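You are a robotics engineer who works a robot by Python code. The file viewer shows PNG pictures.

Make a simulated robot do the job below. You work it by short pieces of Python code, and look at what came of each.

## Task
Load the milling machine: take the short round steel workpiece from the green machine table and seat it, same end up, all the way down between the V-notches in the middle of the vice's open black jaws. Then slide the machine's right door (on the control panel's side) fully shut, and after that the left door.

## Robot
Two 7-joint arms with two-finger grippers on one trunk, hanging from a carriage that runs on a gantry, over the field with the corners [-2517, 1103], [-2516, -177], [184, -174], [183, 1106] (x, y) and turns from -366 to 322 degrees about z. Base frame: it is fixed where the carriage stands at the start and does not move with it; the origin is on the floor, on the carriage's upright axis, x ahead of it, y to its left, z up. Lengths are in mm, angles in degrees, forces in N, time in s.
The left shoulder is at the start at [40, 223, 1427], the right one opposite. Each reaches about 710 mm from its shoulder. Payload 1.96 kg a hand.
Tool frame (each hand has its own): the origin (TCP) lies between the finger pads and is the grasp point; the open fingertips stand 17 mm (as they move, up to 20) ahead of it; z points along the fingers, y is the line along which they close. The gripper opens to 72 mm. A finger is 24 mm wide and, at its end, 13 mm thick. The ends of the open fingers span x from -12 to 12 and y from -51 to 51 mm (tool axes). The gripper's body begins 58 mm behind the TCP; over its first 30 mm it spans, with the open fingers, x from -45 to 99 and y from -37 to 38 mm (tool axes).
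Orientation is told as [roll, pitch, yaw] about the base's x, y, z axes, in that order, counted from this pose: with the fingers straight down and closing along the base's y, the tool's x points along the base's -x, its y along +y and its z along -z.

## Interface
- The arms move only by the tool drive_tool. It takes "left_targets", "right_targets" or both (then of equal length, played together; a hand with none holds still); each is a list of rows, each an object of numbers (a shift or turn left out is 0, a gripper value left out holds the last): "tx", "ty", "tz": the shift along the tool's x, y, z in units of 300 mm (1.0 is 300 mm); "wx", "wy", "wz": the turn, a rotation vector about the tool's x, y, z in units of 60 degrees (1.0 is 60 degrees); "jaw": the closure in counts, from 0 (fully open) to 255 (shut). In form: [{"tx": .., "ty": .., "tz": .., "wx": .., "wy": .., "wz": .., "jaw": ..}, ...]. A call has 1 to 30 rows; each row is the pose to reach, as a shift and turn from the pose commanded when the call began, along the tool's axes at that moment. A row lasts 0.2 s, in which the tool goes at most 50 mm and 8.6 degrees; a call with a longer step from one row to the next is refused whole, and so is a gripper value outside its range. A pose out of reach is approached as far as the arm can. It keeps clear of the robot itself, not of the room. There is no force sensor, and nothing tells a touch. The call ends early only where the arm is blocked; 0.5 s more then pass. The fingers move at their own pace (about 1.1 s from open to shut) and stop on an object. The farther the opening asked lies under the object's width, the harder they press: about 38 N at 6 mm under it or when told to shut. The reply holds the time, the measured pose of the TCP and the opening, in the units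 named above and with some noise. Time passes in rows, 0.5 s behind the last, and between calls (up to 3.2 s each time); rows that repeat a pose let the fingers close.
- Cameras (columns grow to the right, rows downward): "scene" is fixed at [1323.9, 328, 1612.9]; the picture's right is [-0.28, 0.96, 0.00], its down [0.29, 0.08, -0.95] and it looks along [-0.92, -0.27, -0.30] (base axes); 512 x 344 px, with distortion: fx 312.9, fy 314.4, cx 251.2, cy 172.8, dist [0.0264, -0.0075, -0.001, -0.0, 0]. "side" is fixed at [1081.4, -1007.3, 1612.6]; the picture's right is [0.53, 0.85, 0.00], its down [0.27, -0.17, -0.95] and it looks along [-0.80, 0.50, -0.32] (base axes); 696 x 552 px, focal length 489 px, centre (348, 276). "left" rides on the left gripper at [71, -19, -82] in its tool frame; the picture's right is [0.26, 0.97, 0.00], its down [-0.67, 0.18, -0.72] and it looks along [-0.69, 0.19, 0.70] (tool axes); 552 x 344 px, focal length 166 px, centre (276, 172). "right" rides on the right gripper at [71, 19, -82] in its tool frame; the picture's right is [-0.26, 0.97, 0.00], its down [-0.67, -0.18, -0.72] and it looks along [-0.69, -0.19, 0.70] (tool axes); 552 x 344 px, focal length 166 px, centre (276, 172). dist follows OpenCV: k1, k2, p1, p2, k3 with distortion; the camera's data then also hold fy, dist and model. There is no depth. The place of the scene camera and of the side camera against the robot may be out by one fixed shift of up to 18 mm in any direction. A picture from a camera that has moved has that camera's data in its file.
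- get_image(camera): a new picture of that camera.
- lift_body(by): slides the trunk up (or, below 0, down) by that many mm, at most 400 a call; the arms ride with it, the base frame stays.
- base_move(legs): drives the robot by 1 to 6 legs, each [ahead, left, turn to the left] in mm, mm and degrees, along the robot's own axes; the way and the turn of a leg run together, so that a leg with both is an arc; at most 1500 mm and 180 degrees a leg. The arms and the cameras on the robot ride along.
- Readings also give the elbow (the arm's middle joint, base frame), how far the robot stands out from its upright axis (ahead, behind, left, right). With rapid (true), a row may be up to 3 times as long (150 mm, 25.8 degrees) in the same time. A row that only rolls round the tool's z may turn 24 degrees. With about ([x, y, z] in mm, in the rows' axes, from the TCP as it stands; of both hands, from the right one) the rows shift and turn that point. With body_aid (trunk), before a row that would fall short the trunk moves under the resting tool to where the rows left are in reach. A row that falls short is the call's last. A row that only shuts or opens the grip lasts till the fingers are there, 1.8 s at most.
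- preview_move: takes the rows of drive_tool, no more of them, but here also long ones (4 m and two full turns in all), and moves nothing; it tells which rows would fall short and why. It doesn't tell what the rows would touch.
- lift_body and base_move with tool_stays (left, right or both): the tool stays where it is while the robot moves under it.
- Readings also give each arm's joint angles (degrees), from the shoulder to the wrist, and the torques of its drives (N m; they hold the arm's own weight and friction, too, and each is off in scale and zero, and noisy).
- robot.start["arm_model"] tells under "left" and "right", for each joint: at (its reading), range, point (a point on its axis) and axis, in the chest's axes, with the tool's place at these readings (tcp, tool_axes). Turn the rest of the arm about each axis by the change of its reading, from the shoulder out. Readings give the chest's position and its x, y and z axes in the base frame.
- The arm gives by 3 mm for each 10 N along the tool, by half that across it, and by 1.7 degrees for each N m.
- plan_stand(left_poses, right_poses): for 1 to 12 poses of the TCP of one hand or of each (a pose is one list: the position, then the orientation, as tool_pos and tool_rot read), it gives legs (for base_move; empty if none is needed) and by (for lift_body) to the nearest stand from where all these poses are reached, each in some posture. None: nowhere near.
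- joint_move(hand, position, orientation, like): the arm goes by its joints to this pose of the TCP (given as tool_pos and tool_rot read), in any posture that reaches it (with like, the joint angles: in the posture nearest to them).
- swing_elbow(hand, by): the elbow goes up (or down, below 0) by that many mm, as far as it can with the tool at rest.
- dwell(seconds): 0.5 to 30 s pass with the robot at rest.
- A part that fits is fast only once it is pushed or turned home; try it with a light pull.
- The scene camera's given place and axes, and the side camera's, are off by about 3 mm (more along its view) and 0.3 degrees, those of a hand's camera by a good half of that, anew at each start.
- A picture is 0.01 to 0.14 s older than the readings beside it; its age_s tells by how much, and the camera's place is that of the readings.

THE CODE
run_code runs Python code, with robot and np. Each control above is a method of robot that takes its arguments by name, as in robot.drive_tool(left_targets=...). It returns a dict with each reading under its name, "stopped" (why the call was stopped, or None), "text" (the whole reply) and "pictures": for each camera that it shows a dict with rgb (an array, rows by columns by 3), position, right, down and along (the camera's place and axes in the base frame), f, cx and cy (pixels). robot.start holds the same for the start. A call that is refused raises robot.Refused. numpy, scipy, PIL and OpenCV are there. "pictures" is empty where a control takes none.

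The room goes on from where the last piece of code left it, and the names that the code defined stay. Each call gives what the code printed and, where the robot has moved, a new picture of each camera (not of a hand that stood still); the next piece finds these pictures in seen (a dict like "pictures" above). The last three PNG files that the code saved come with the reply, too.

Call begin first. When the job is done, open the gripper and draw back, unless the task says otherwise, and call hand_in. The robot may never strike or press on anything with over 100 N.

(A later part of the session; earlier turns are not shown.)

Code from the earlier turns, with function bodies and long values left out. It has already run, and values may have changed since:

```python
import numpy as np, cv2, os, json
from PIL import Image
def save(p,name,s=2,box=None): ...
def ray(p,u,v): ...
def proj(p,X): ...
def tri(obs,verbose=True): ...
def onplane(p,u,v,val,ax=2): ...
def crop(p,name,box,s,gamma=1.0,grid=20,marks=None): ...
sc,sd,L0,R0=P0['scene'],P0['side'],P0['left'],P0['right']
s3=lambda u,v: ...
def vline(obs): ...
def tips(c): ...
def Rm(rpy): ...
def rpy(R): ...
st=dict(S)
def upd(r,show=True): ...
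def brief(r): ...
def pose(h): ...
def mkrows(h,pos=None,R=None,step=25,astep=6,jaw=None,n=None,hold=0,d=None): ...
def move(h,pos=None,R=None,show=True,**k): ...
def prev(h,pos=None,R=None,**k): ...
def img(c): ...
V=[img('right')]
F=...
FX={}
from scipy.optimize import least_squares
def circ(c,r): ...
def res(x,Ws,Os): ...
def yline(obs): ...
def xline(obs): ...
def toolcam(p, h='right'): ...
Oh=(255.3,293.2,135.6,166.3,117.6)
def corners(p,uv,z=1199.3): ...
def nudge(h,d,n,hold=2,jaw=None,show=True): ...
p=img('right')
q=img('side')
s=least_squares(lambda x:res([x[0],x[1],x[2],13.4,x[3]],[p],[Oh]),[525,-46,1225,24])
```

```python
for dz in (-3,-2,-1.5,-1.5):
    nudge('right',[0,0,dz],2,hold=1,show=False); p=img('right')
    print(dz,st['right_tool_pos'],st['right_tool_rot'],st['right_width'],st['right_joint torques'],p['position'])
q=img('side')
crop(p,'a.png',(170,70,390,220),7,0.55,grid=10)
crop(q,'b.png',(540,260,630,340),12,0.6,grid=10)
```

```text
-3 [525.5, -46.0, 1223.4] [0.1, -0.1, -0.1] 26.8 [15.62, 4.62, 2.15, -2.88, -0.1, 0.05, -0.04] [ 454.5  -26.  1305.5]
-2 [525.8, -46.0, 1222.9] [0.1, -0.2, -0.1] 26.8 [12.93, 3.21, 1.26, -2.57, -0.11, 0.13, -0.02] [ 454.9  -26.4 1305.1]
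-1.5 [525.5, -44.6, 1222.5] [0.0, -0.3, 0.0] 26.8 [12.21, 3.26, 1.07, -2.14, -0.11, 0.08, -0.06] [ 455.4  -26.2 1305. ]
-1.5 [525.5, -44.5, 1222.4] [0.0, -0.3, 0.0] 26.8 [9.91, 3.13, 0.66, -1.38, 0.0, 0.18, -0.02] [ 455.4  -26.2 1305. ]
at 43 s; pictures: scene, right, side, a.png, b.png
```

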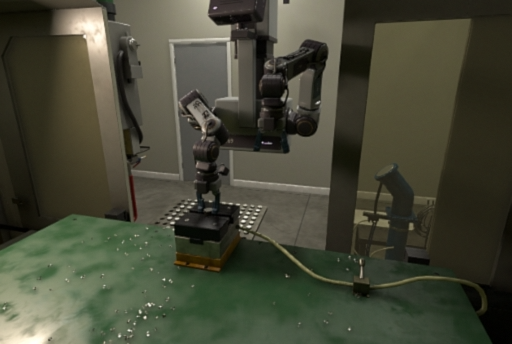

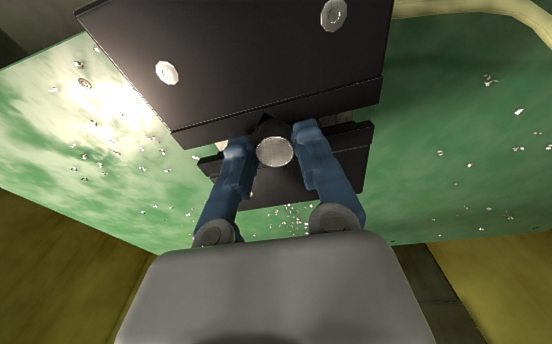

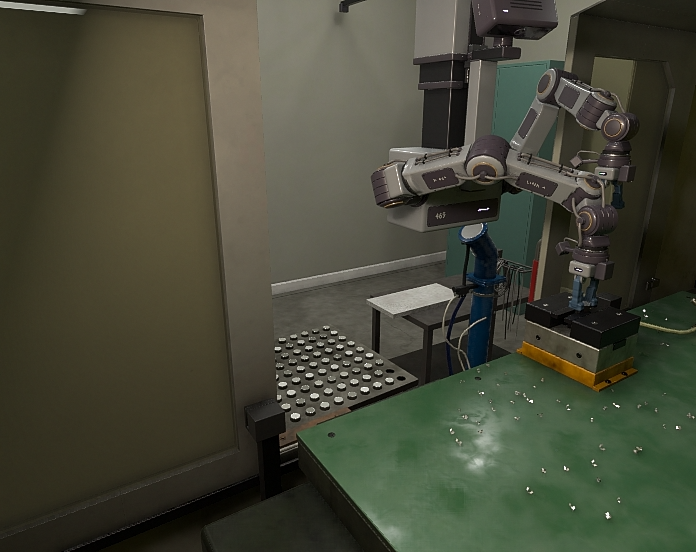

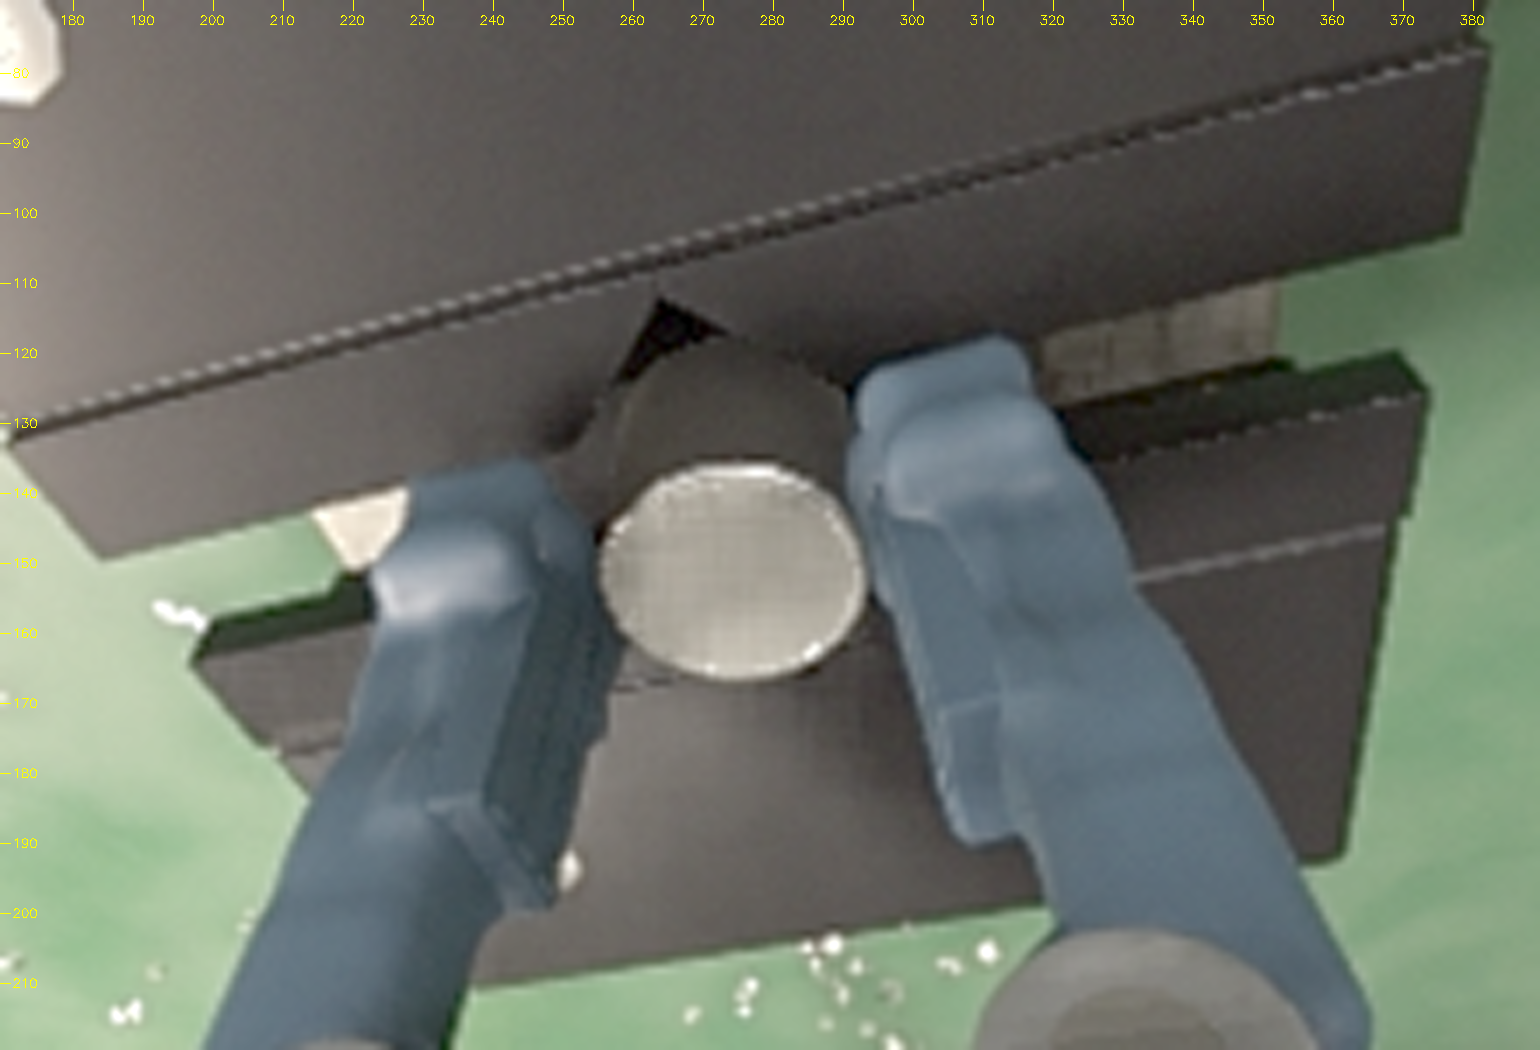

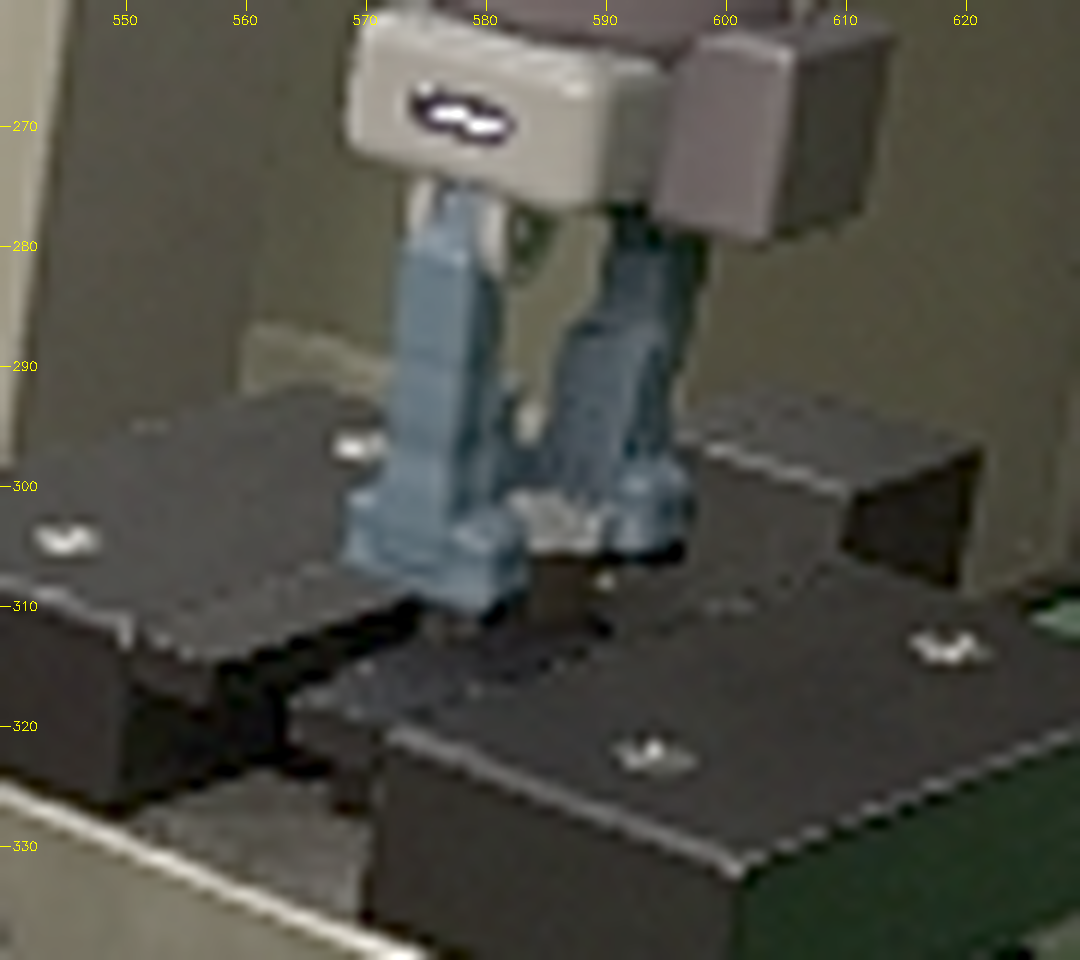

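```python
nudge('right',[0,0,3.5],2,hold=1,show=False); print(st['right_tool_pos'],st['right_joint torques'])
upd(robot.drive_tool(right_targets=[{'jaw':j} for j in (165,150,130,100,100)]))
nudge('right',[0,0,28],4,hold=2)
p=img('right'); q=img('side'); A1=p
crop(p,'a.png',(225,75,335,160),12,0.55,grid=10)
crop(q,'b.png',(540,260,630,340),12,0.6,grid=10)
```

```text
[525.7, -44.6, 1222.5] [14.31, 4.69, 1.61, -2.7, -0.19, -0.06, -0.04]
t 45.4 stopped None | base [59.1, -30.2, 0.2] chest z 1427.0
  left [440.0, 130.9, 1399.6] [0.0, 0.0, 0.0] w 71.9 elb [201.3, 214.3, 1665.8] q [162.1, 7.1, 24.9, 101.7, 29.7, -61.4, -4.4]
  right [524.9, -44.7, 1221.5] [0.0, -0.2, 0.0] w 43.9 elb [336.3, -169.1, 1504.7] q [113.2, -14.4, 43.1, 56.8, 53.7, -46.1, -12.9]
t 46.7 stopped None | base [59.1, -30.2, 0.2] chest z 1427.0
  left [440.0, 130.9, 1399.6] [0.0, 0.0, 0.0] w 71.9 elb [201.3, 214.3, 1665.8] q [162.1, 7.2, 24.9, 101.7, 29.7, -61.4, -4.4]
  right [526.3, -45.1, 1249.5] [0.0, -0.2, 0.0] w 43.9 elb [332.4, -169.5, 1520.1] q [117.0, -14.3, 43.2, 57.1, 54.9, -49.6, -13.6]
at 47 s; pictures: scene, right, side, a.png, b.png
```

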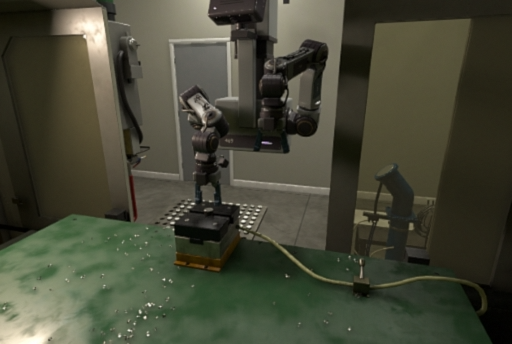

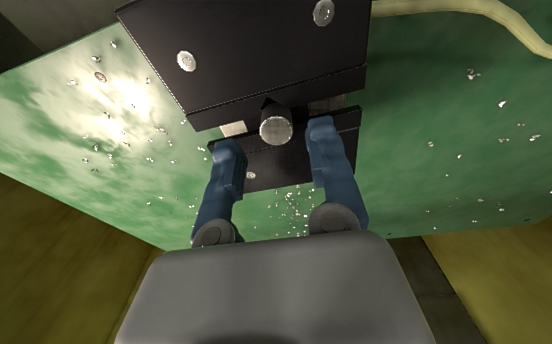

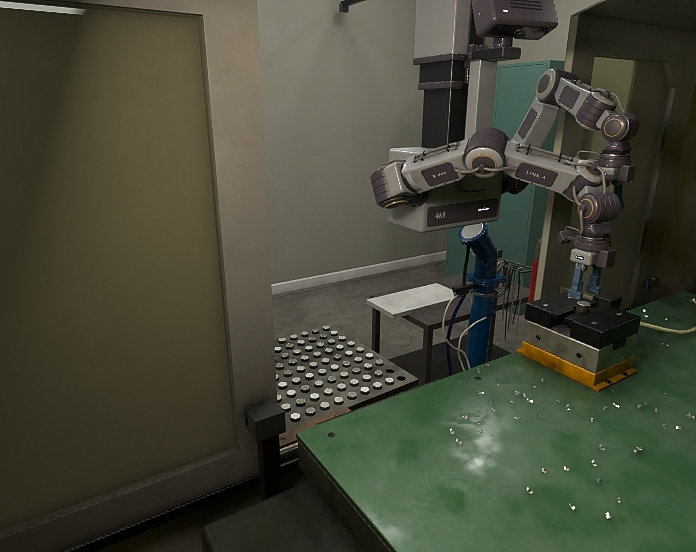

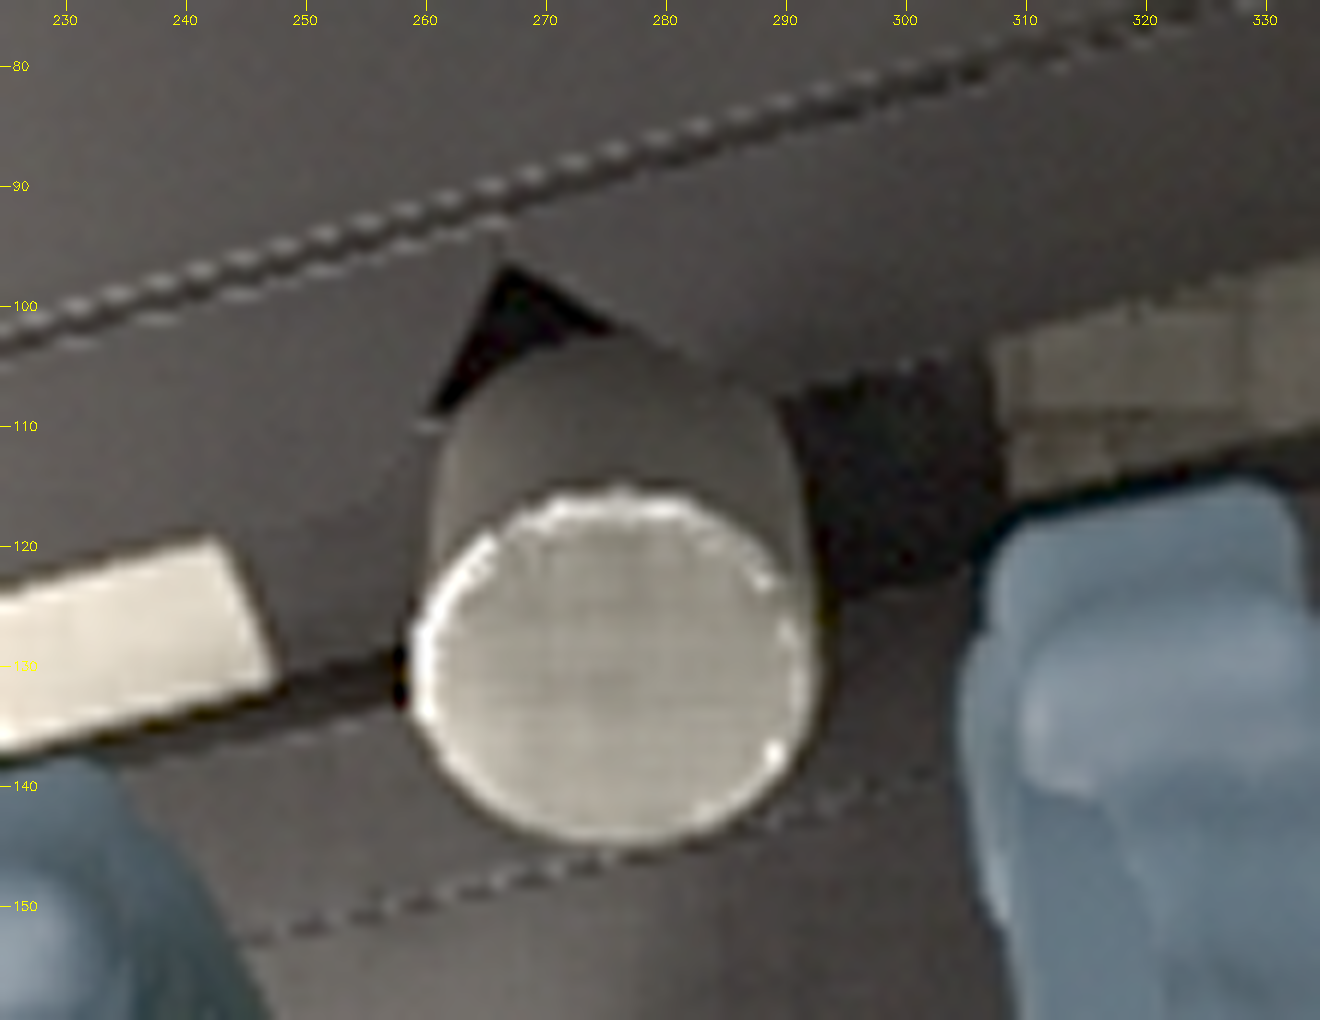

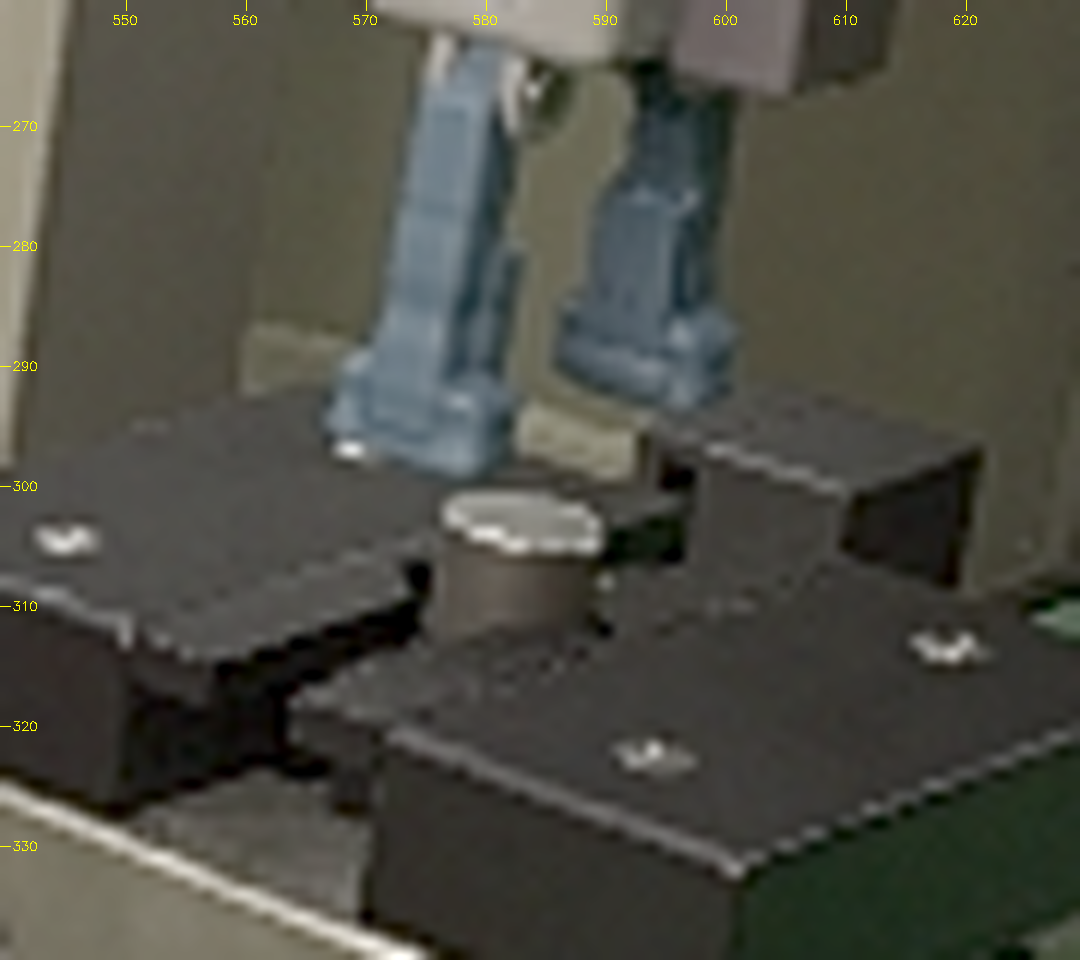

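```python
A=[A1]
for pp in ([550,-46,1255],[545,-125,1245]):
    move('right',pp,[0,0,0],hold=2,show=False,step=15); A.append(img('right')); print(st['right_tool_pos'],st['right_tool_rot'])
ims=[]
for p in A[1:]:
    u,v=proj(p,[525.5,-46,1200]).round().astype(int)
    mk=np.vstack([proj(p,circ([525.5,-45.5,1214.3],13.4)[::30]),proj(p,circ([525.5,-45.5,1190.3],13.4)[::30])])
    ims.append(crop(p,'t.png',(u-45,v-40,u+45,v+40),9,0.5,grid=10))
os.remove('t.png')
Image.fromarray(np.hstack(ims)).save('a.png')
```

```text
[548.1, -46.2, 1256.1] [-0.1, 0.4, -0.2]
[546.0, -125.8, 1244.0] [0.1, -0.5, -0.1]
at 49 s; pictures: scene, right, side, a.png
```

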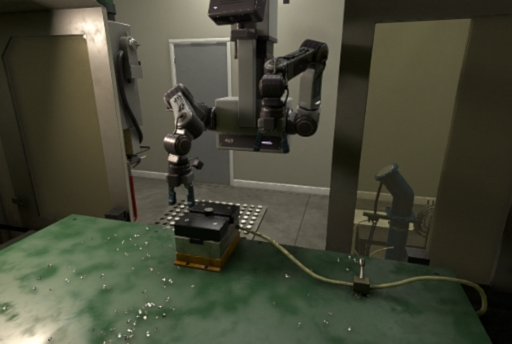

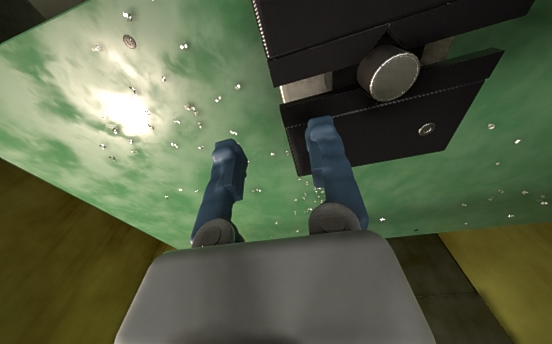

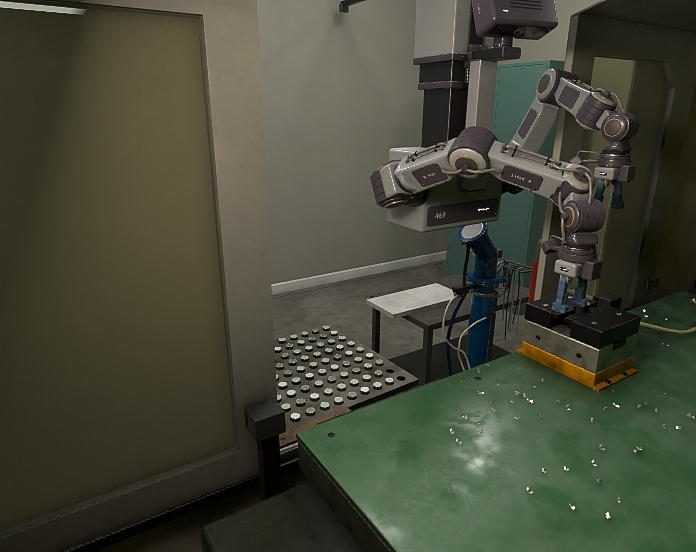

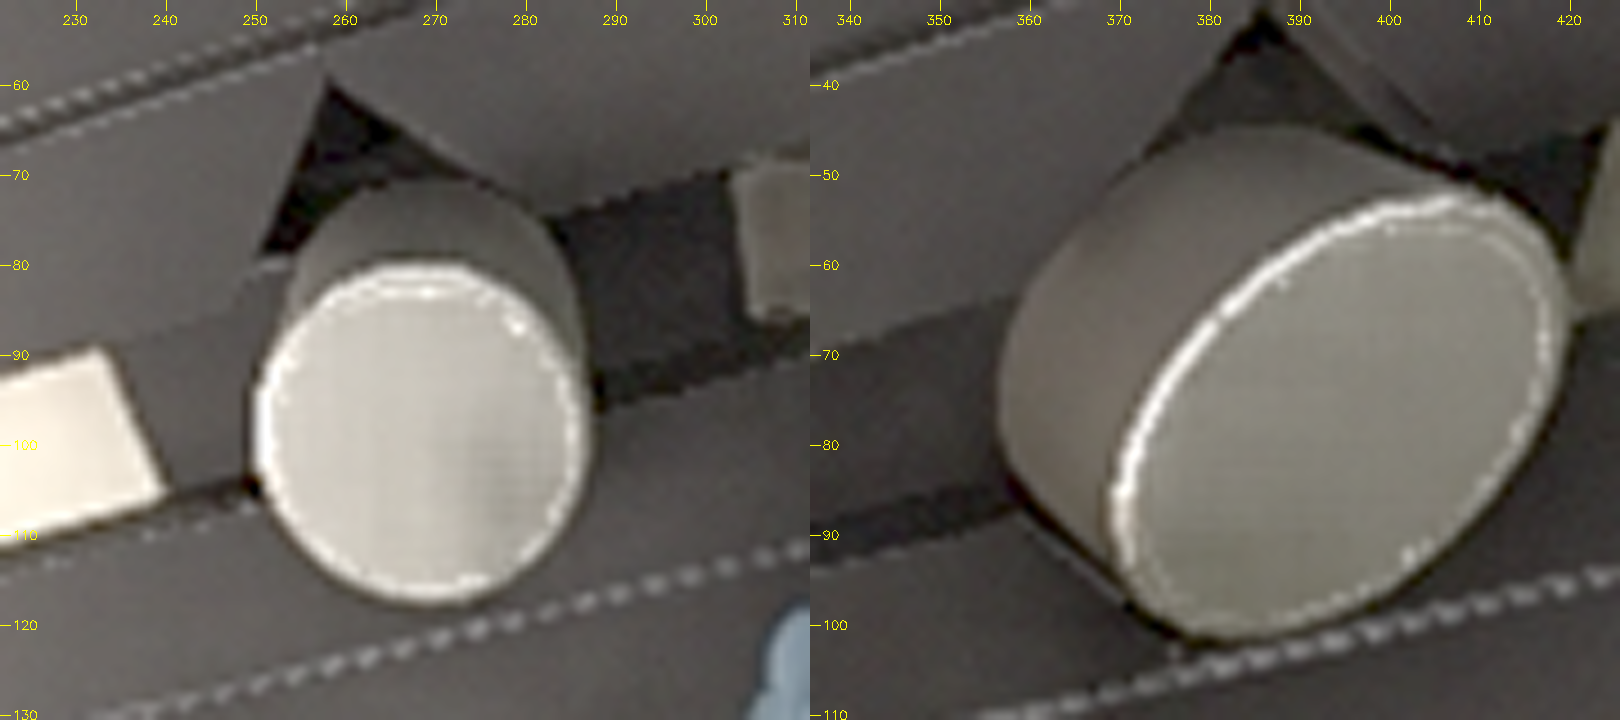

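```python
OA=[(258.7,293,115.3,145,102),(249.5,287.3,79.5,117.8,70.5),(368.7,420,52,101.5,44.5)]
s=least_squares(res,[525,-46,1214,13.4,24],args=(A,OA));print(s.x.round(1),s.fun.round(1))
move('right',[500,-160,1330],[0,0,0],show=False)
move('right',[420,-280,1400],[0,0,0],jaw=0)
OFF=np.array([12,0,-3.])
print('pedestal top');print(tri([(sd,473,232),(sc,386,171)])+OFF)
print('tray corner');print(tri([(sd,417,381),(sc,*s3(745,712))])+OFF)
print('tray far corner');print(tri([(sd,328,325),(sc,*s3(803,622))])+OFF)
q=img('scene')
crop(q,'a.png',(100,170,300,260),7,0.6,grid=10)
crop(sd,'b.png',(240,290,480,500),6,0.6)
```

```text
[ 526.6  -44.9 1215.3   13.7   21.9] [-0.1 -0.1 -0.5 -0.1  0.2 -0.  -0.3 -0.7 -0.8 -0.7  0.3  0.1  0.6  1.
  0.5]
t 52.8 stopped None | base [59.1, -30.2, 0.2] chest z 1426.5
  left [440.0, 131.0, 1399.6] [0.0, 0.0, 0.0] w 71.9 elb [207.0, 213.4, 1667.2] q [162.2, 7.1, 24.9, 101.7, 29.7, -61.5, -4.5]
  right [421.4, -279.4, 1402.9] [-0.1, 0.2, -0.1] w 71.9 elb [208.8, -361.9, 1639.3] q [157.6, 29.1, 37.7, 102.3, 71.7, -51.7, -35.8]
pedestal top
[-402.4  569.1 1117.3] res [4.6, 4.6]
[-390.35311418  569.06766766 1114.2787587 ]
tray corner
[ 10.5 -79.6 817. ] res [30.6, 30.6]
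[ 22.51314053 -79.61464069 814.02228932]
tray far corner
[-522.2  -98.8  782.5] res [0.7, 0.7]
[-510.20994594  -98.83568401  779.54351059]
at 53 s; pictures: scene, right, side, a.png, b.png
```

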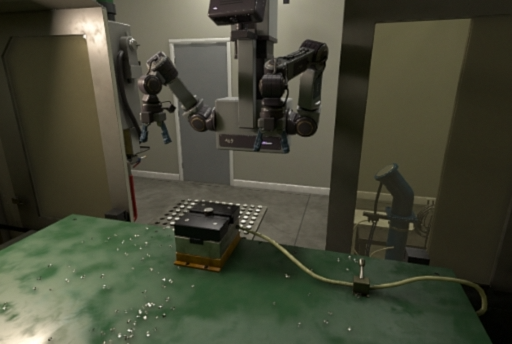

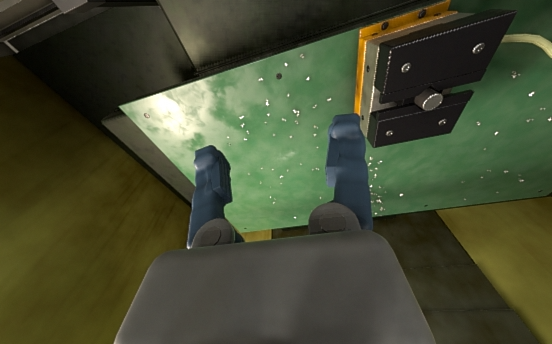

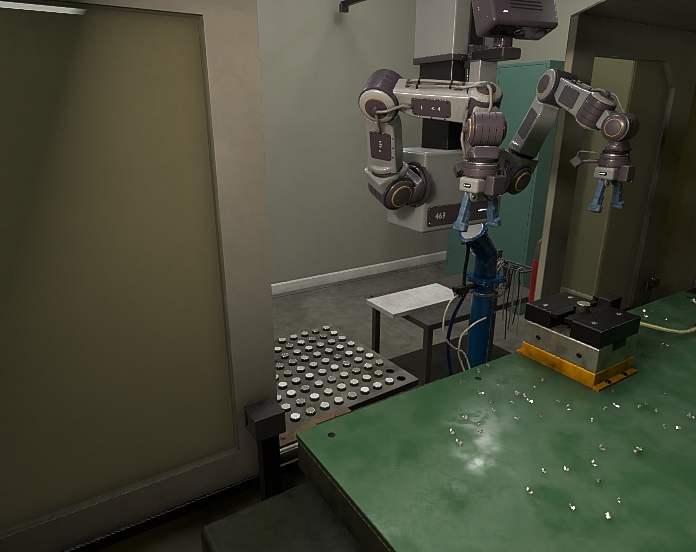

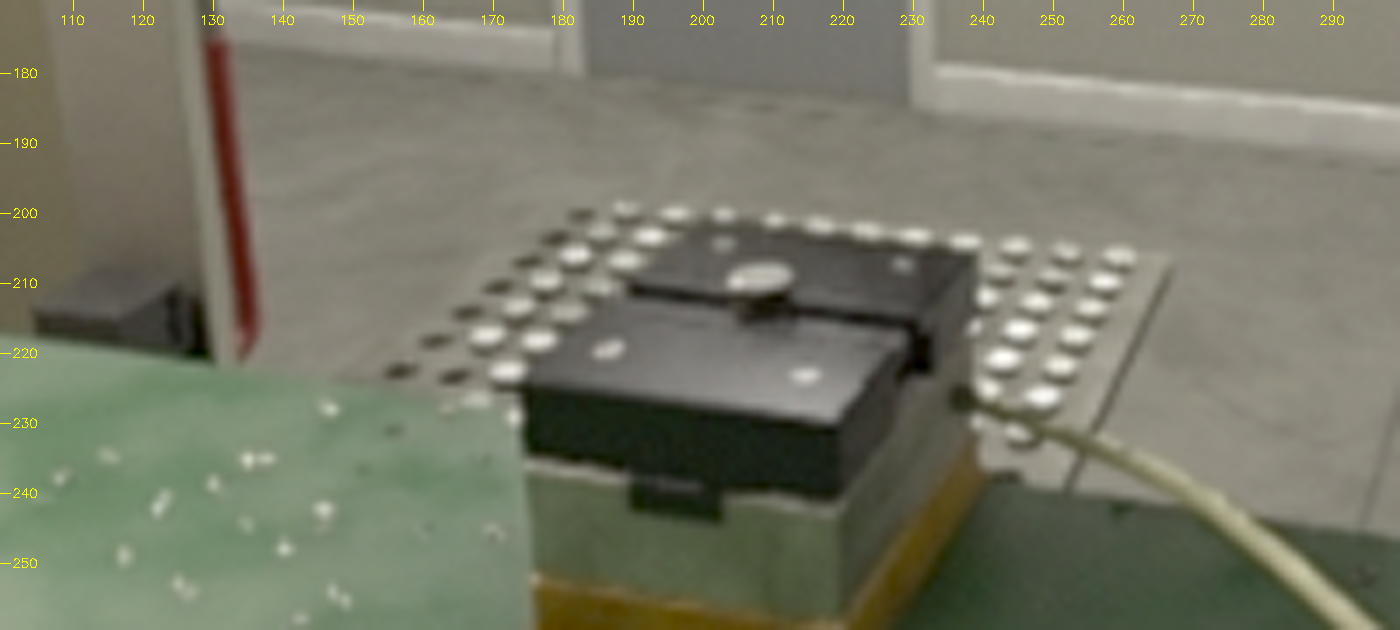

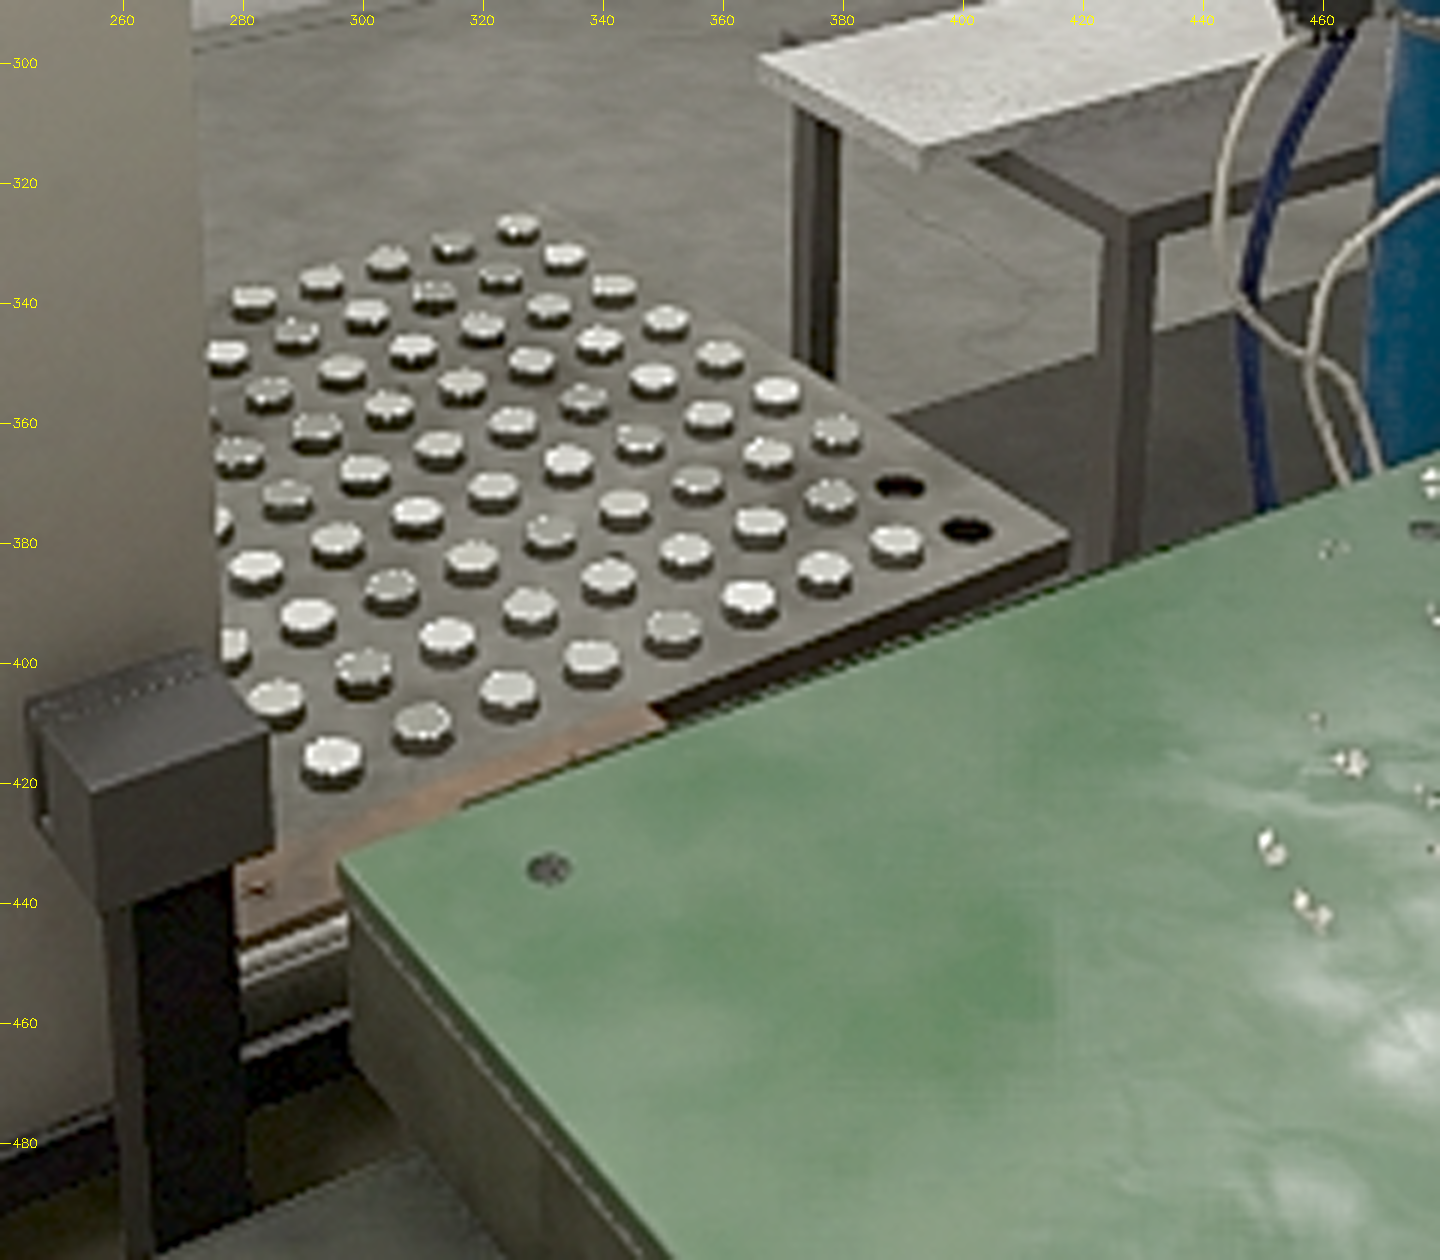

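```python
r=upd(robot.base_move(legs=[[-100,-90,0],[-460,0,0]]))
print(r['stands out'])
```

```text
t 56.7 stopped None | base [-502.3, -121.8, -0.7] chest z 1426.2
  left [-122.4, 39.3, 1401.2] [-0.1, 0.1, -0.3] w 71.9 elb [-357.0, 126.1, 1668.2] q [162.2, 7.2, 24.9, 101.8, 29.7, -61.4, -4.5]
  right [-142.3, -369.8, 1403.0] [-0.2, 0.2, -0.4] w 71.9 elb [-355.0, -452.3, 1636.1] q [157.7, 29.0, 37.6, 102.3, 71.8, -51.7, -35.8]
[426.0, 94.0, 302.0, 407.0]
at 57 s; pictures: scene, right, left, side
```

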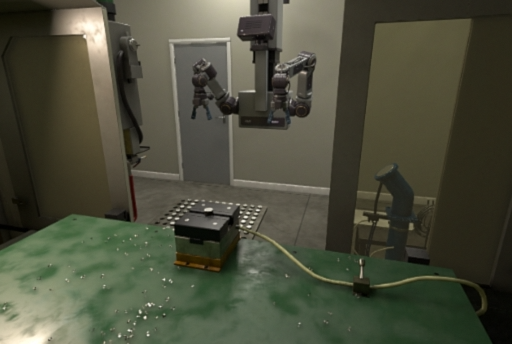

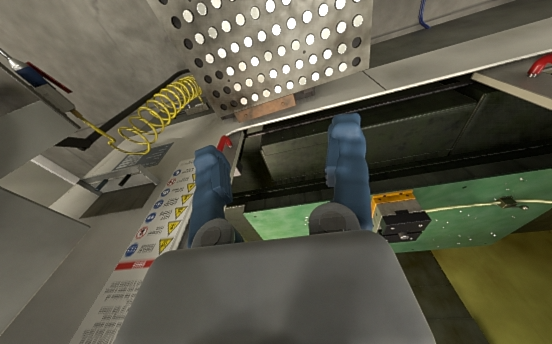

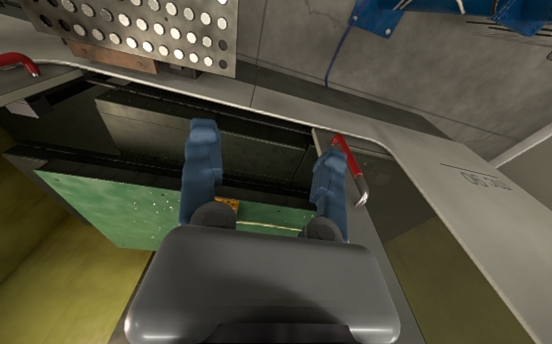

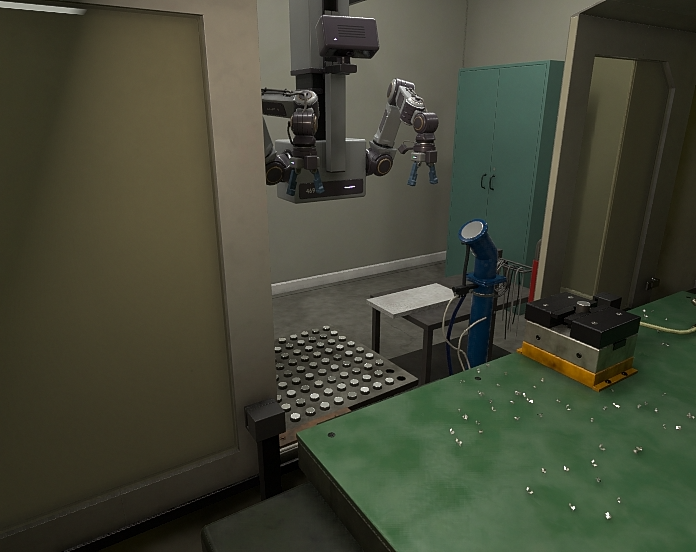

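```python
H0={c:seen[c] for c in('left','right')}
prev('right',[-130,-380,1330],[0,-65,0]);prev('left',[-130,60,1330],[0,-65,0])
move('right',[-130,-380,1330],[0,-65,0],show=False)
move('left',[-130,60,1330],[0,-65,0])
H1={c:img(c) for c in('left','right')}
def show(p,name,s=2.5,g=0.8):
    a=(((p['rgb'][::-1,::-1]/255.)**g)*255).astype(np.uint8)
    Image.fromarray(cv2.resize(a,None,fx=s,fy=s,interpolation=cv2.INTER_CUBIC)).save(name)
crop(H1['right'],'a.png',(0,0,552,344),3,0.8);crop(H1['left'],'b.png',(0,0,552,344),3,0.8)
```

```text
right hand would fall short: row 9, 10, 11 (row 9: joint 4 at its end (1 is at the shoulder); short by 10.0 mm and 8.0 degrees; the last pose is in reach with the trunk moved by -150.0 mm; with body_aid the robot looks for a place from which the rows are in reach)
left hand would fall short: row 9, 10, 11 (row 9: joint 4 at its end (1 is at the shoulder); short by 7.0 mm and 6.0 degrees; the last pose is in reach with the trunk moved by -150.0 mm; with body_aid the robot looks for a place from which the rows are in reach)
t 60.9 stopped None | base [-502.8, -121.8, -0.7] chest z 1426.2
  left [-125.6, 54.3, 1349.8] [0.2, -47.2, -0.2] w 71.9 elb [-348.9, 215.3, 1631.3] q [155.5, 30.4, 47.5, 143.6, 57.0, 15.1, 12.8]
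  right [-133.6, -376.7, 1351.8] [0.0, -44.5, 0.0] w 71.9 elb [-389.6, -560.9, 1550.7] q [155.7, 61.5, 49.1, 143.9, 68.6, 11.3, -13.6]
at 61 s; pictures: scene, right, left, side, a.png, b.png
```

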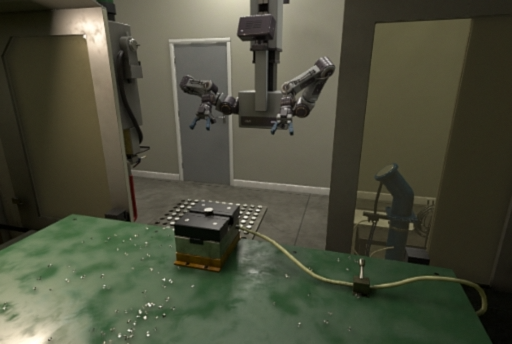

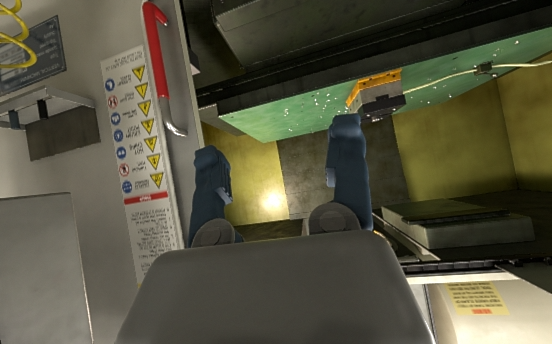

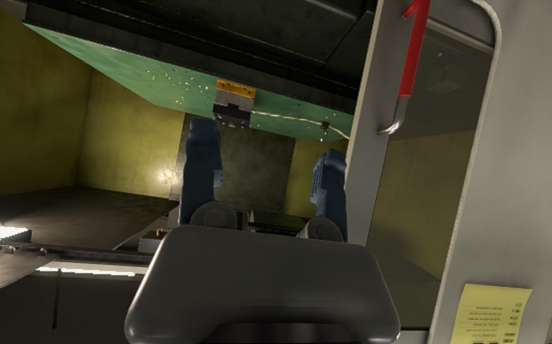

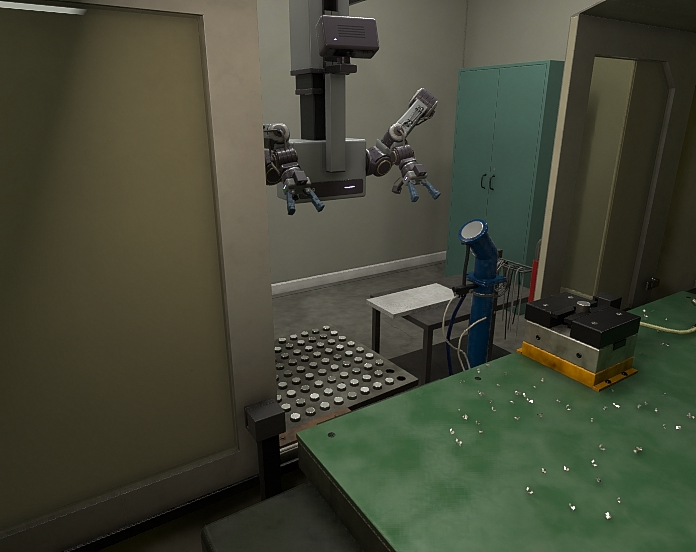

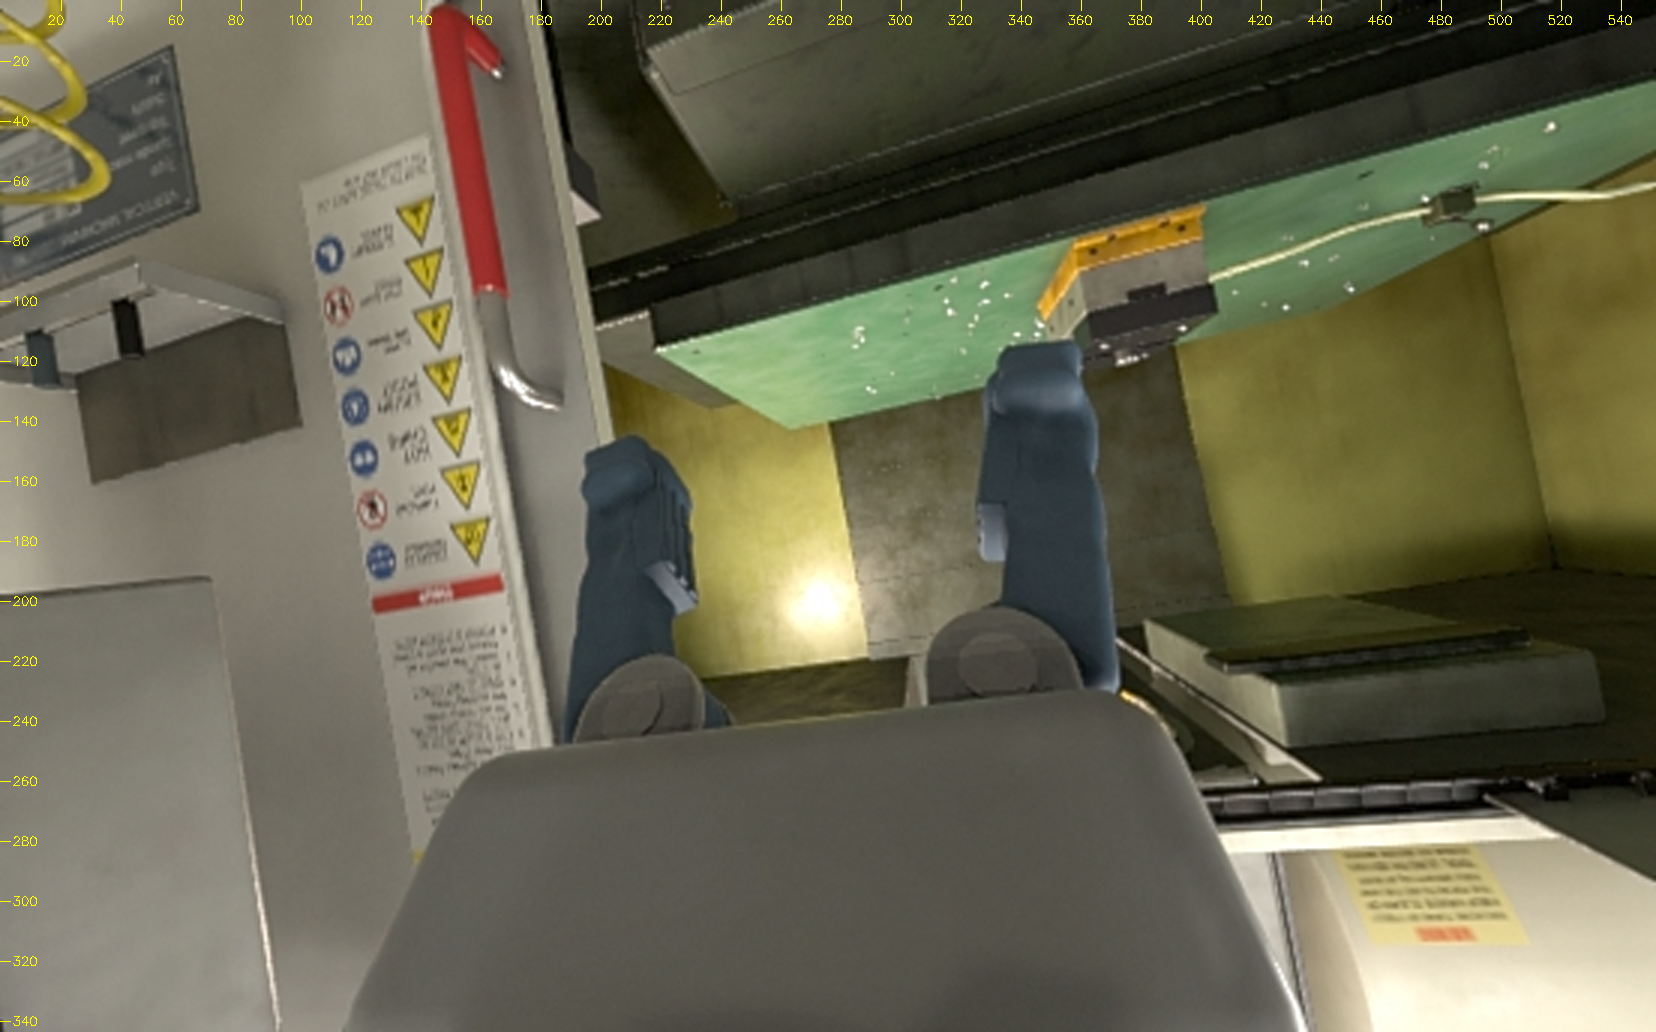

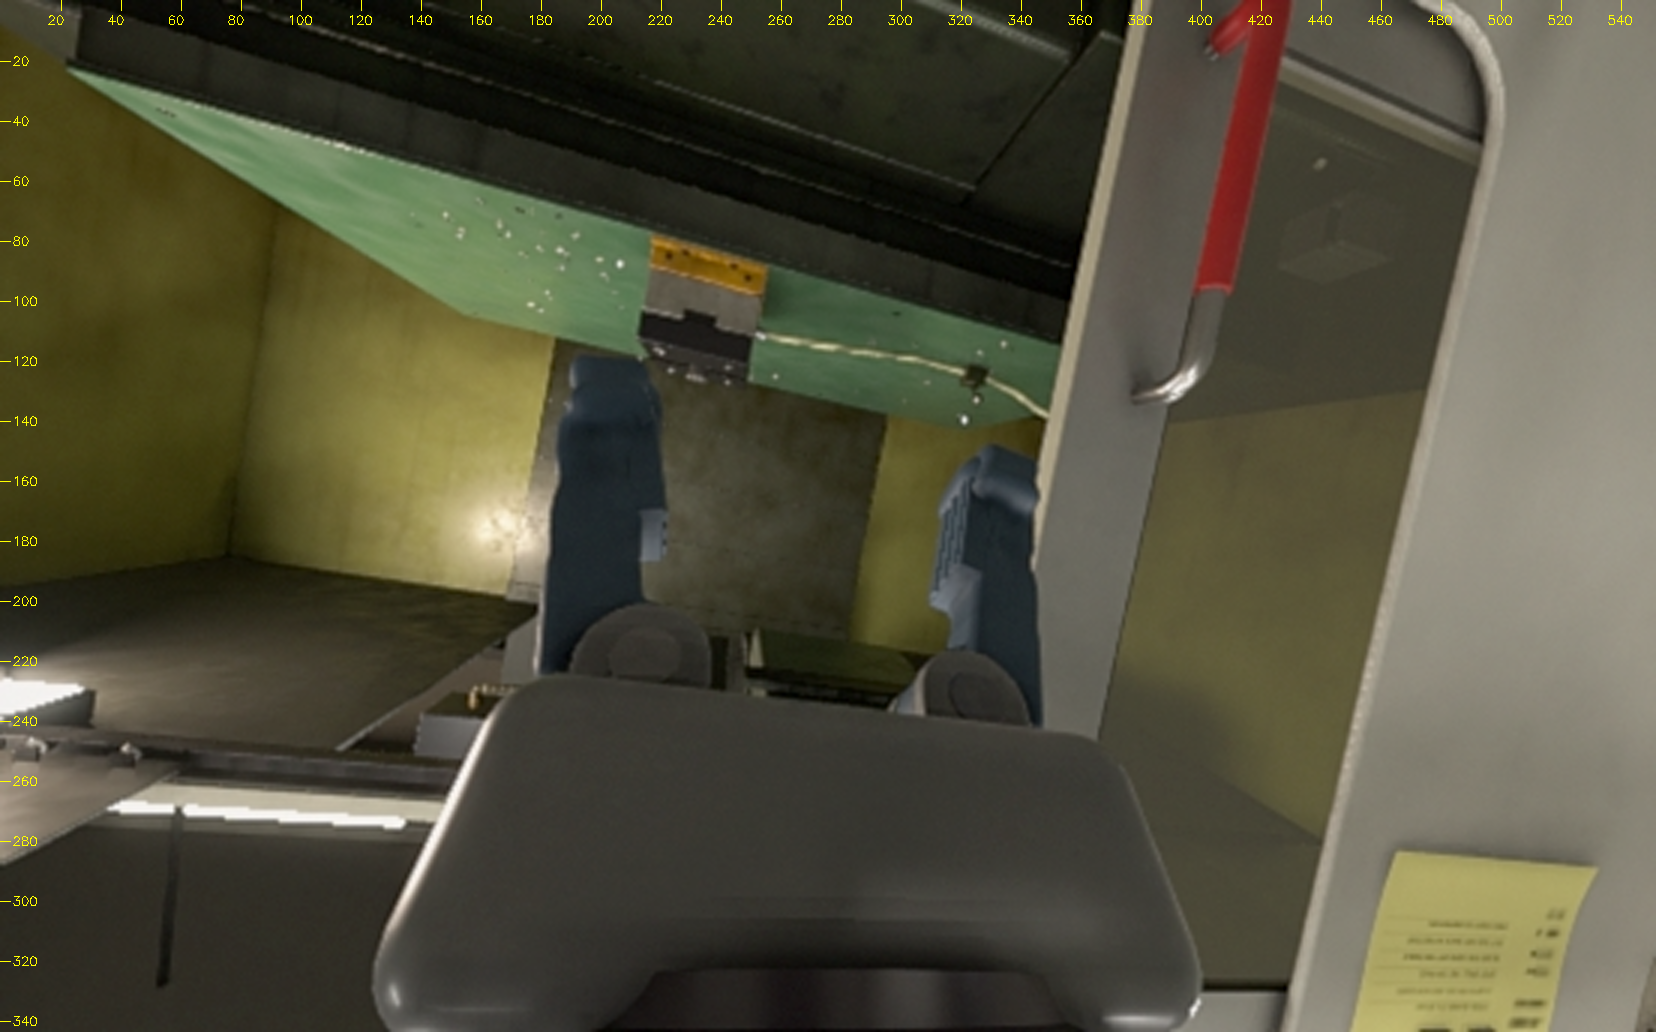

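```python
def shifted(p):
    q=dict(p);q['position']=np.array(p['position'])+OFF;return q
scs,sds=shifted(sc),shifted(sd)
crop(H0['left'],'a.png',(280,100,420,240),8,0.8,grid=10)
crop(H0['right'],'b.png',(0,0,300,344),4,0.8)
HR,HL=H1['right'],H1['left']
print('R sleeve top');tri([(HR,163.5,97),(scs,130.7,175.5)])
print('R lower foot');tri([(HR,167,25),(H0['left'],36,75)])
print('L sleeve top');tri([(HL,404.5,96),(sds,535.5,260)])
print('R bar');vline([(HR,163.5,97),(HR,151,20),(scs,130.7,176),(scs,135,215)])
print('L bar');vline([(HL,404.5,96),(HL,420,20),(sds,535.5,260),(sds,532,298)])
print('R edge outer');vline([(HR,176,10),(HR,200,140),(scs,125,160),(scs,132.5,218)])
print('L edge outer');vline([(HL,381,10),(HL,351,140),(sds,570.5,17),(sds,534,295)])
```

```text
R sleeve top
[  93.  -650.3 1135.3] res [1.2, 1.2]
R lower foot
[ 151.3 -653.1  912.5] res [0.2, 0.2]
L sleeve top
[  98.7  356.4 1140. ] res [0.4, 0.4]
R bar
[  94.  -650.3] [ 1. -1.  1. -1.]
L bar
[100.5 357.3] [-0.8  0.8 -2.1  2.1]
R edge outer
[ 155.3 -620.3] [ 1.  -1.  -0.6  0.6]
L edge outer
[158.8 290. ] [-3.6  3.6  0.7 -0.6]
at 61 s; pictures: a.png, b.png
```

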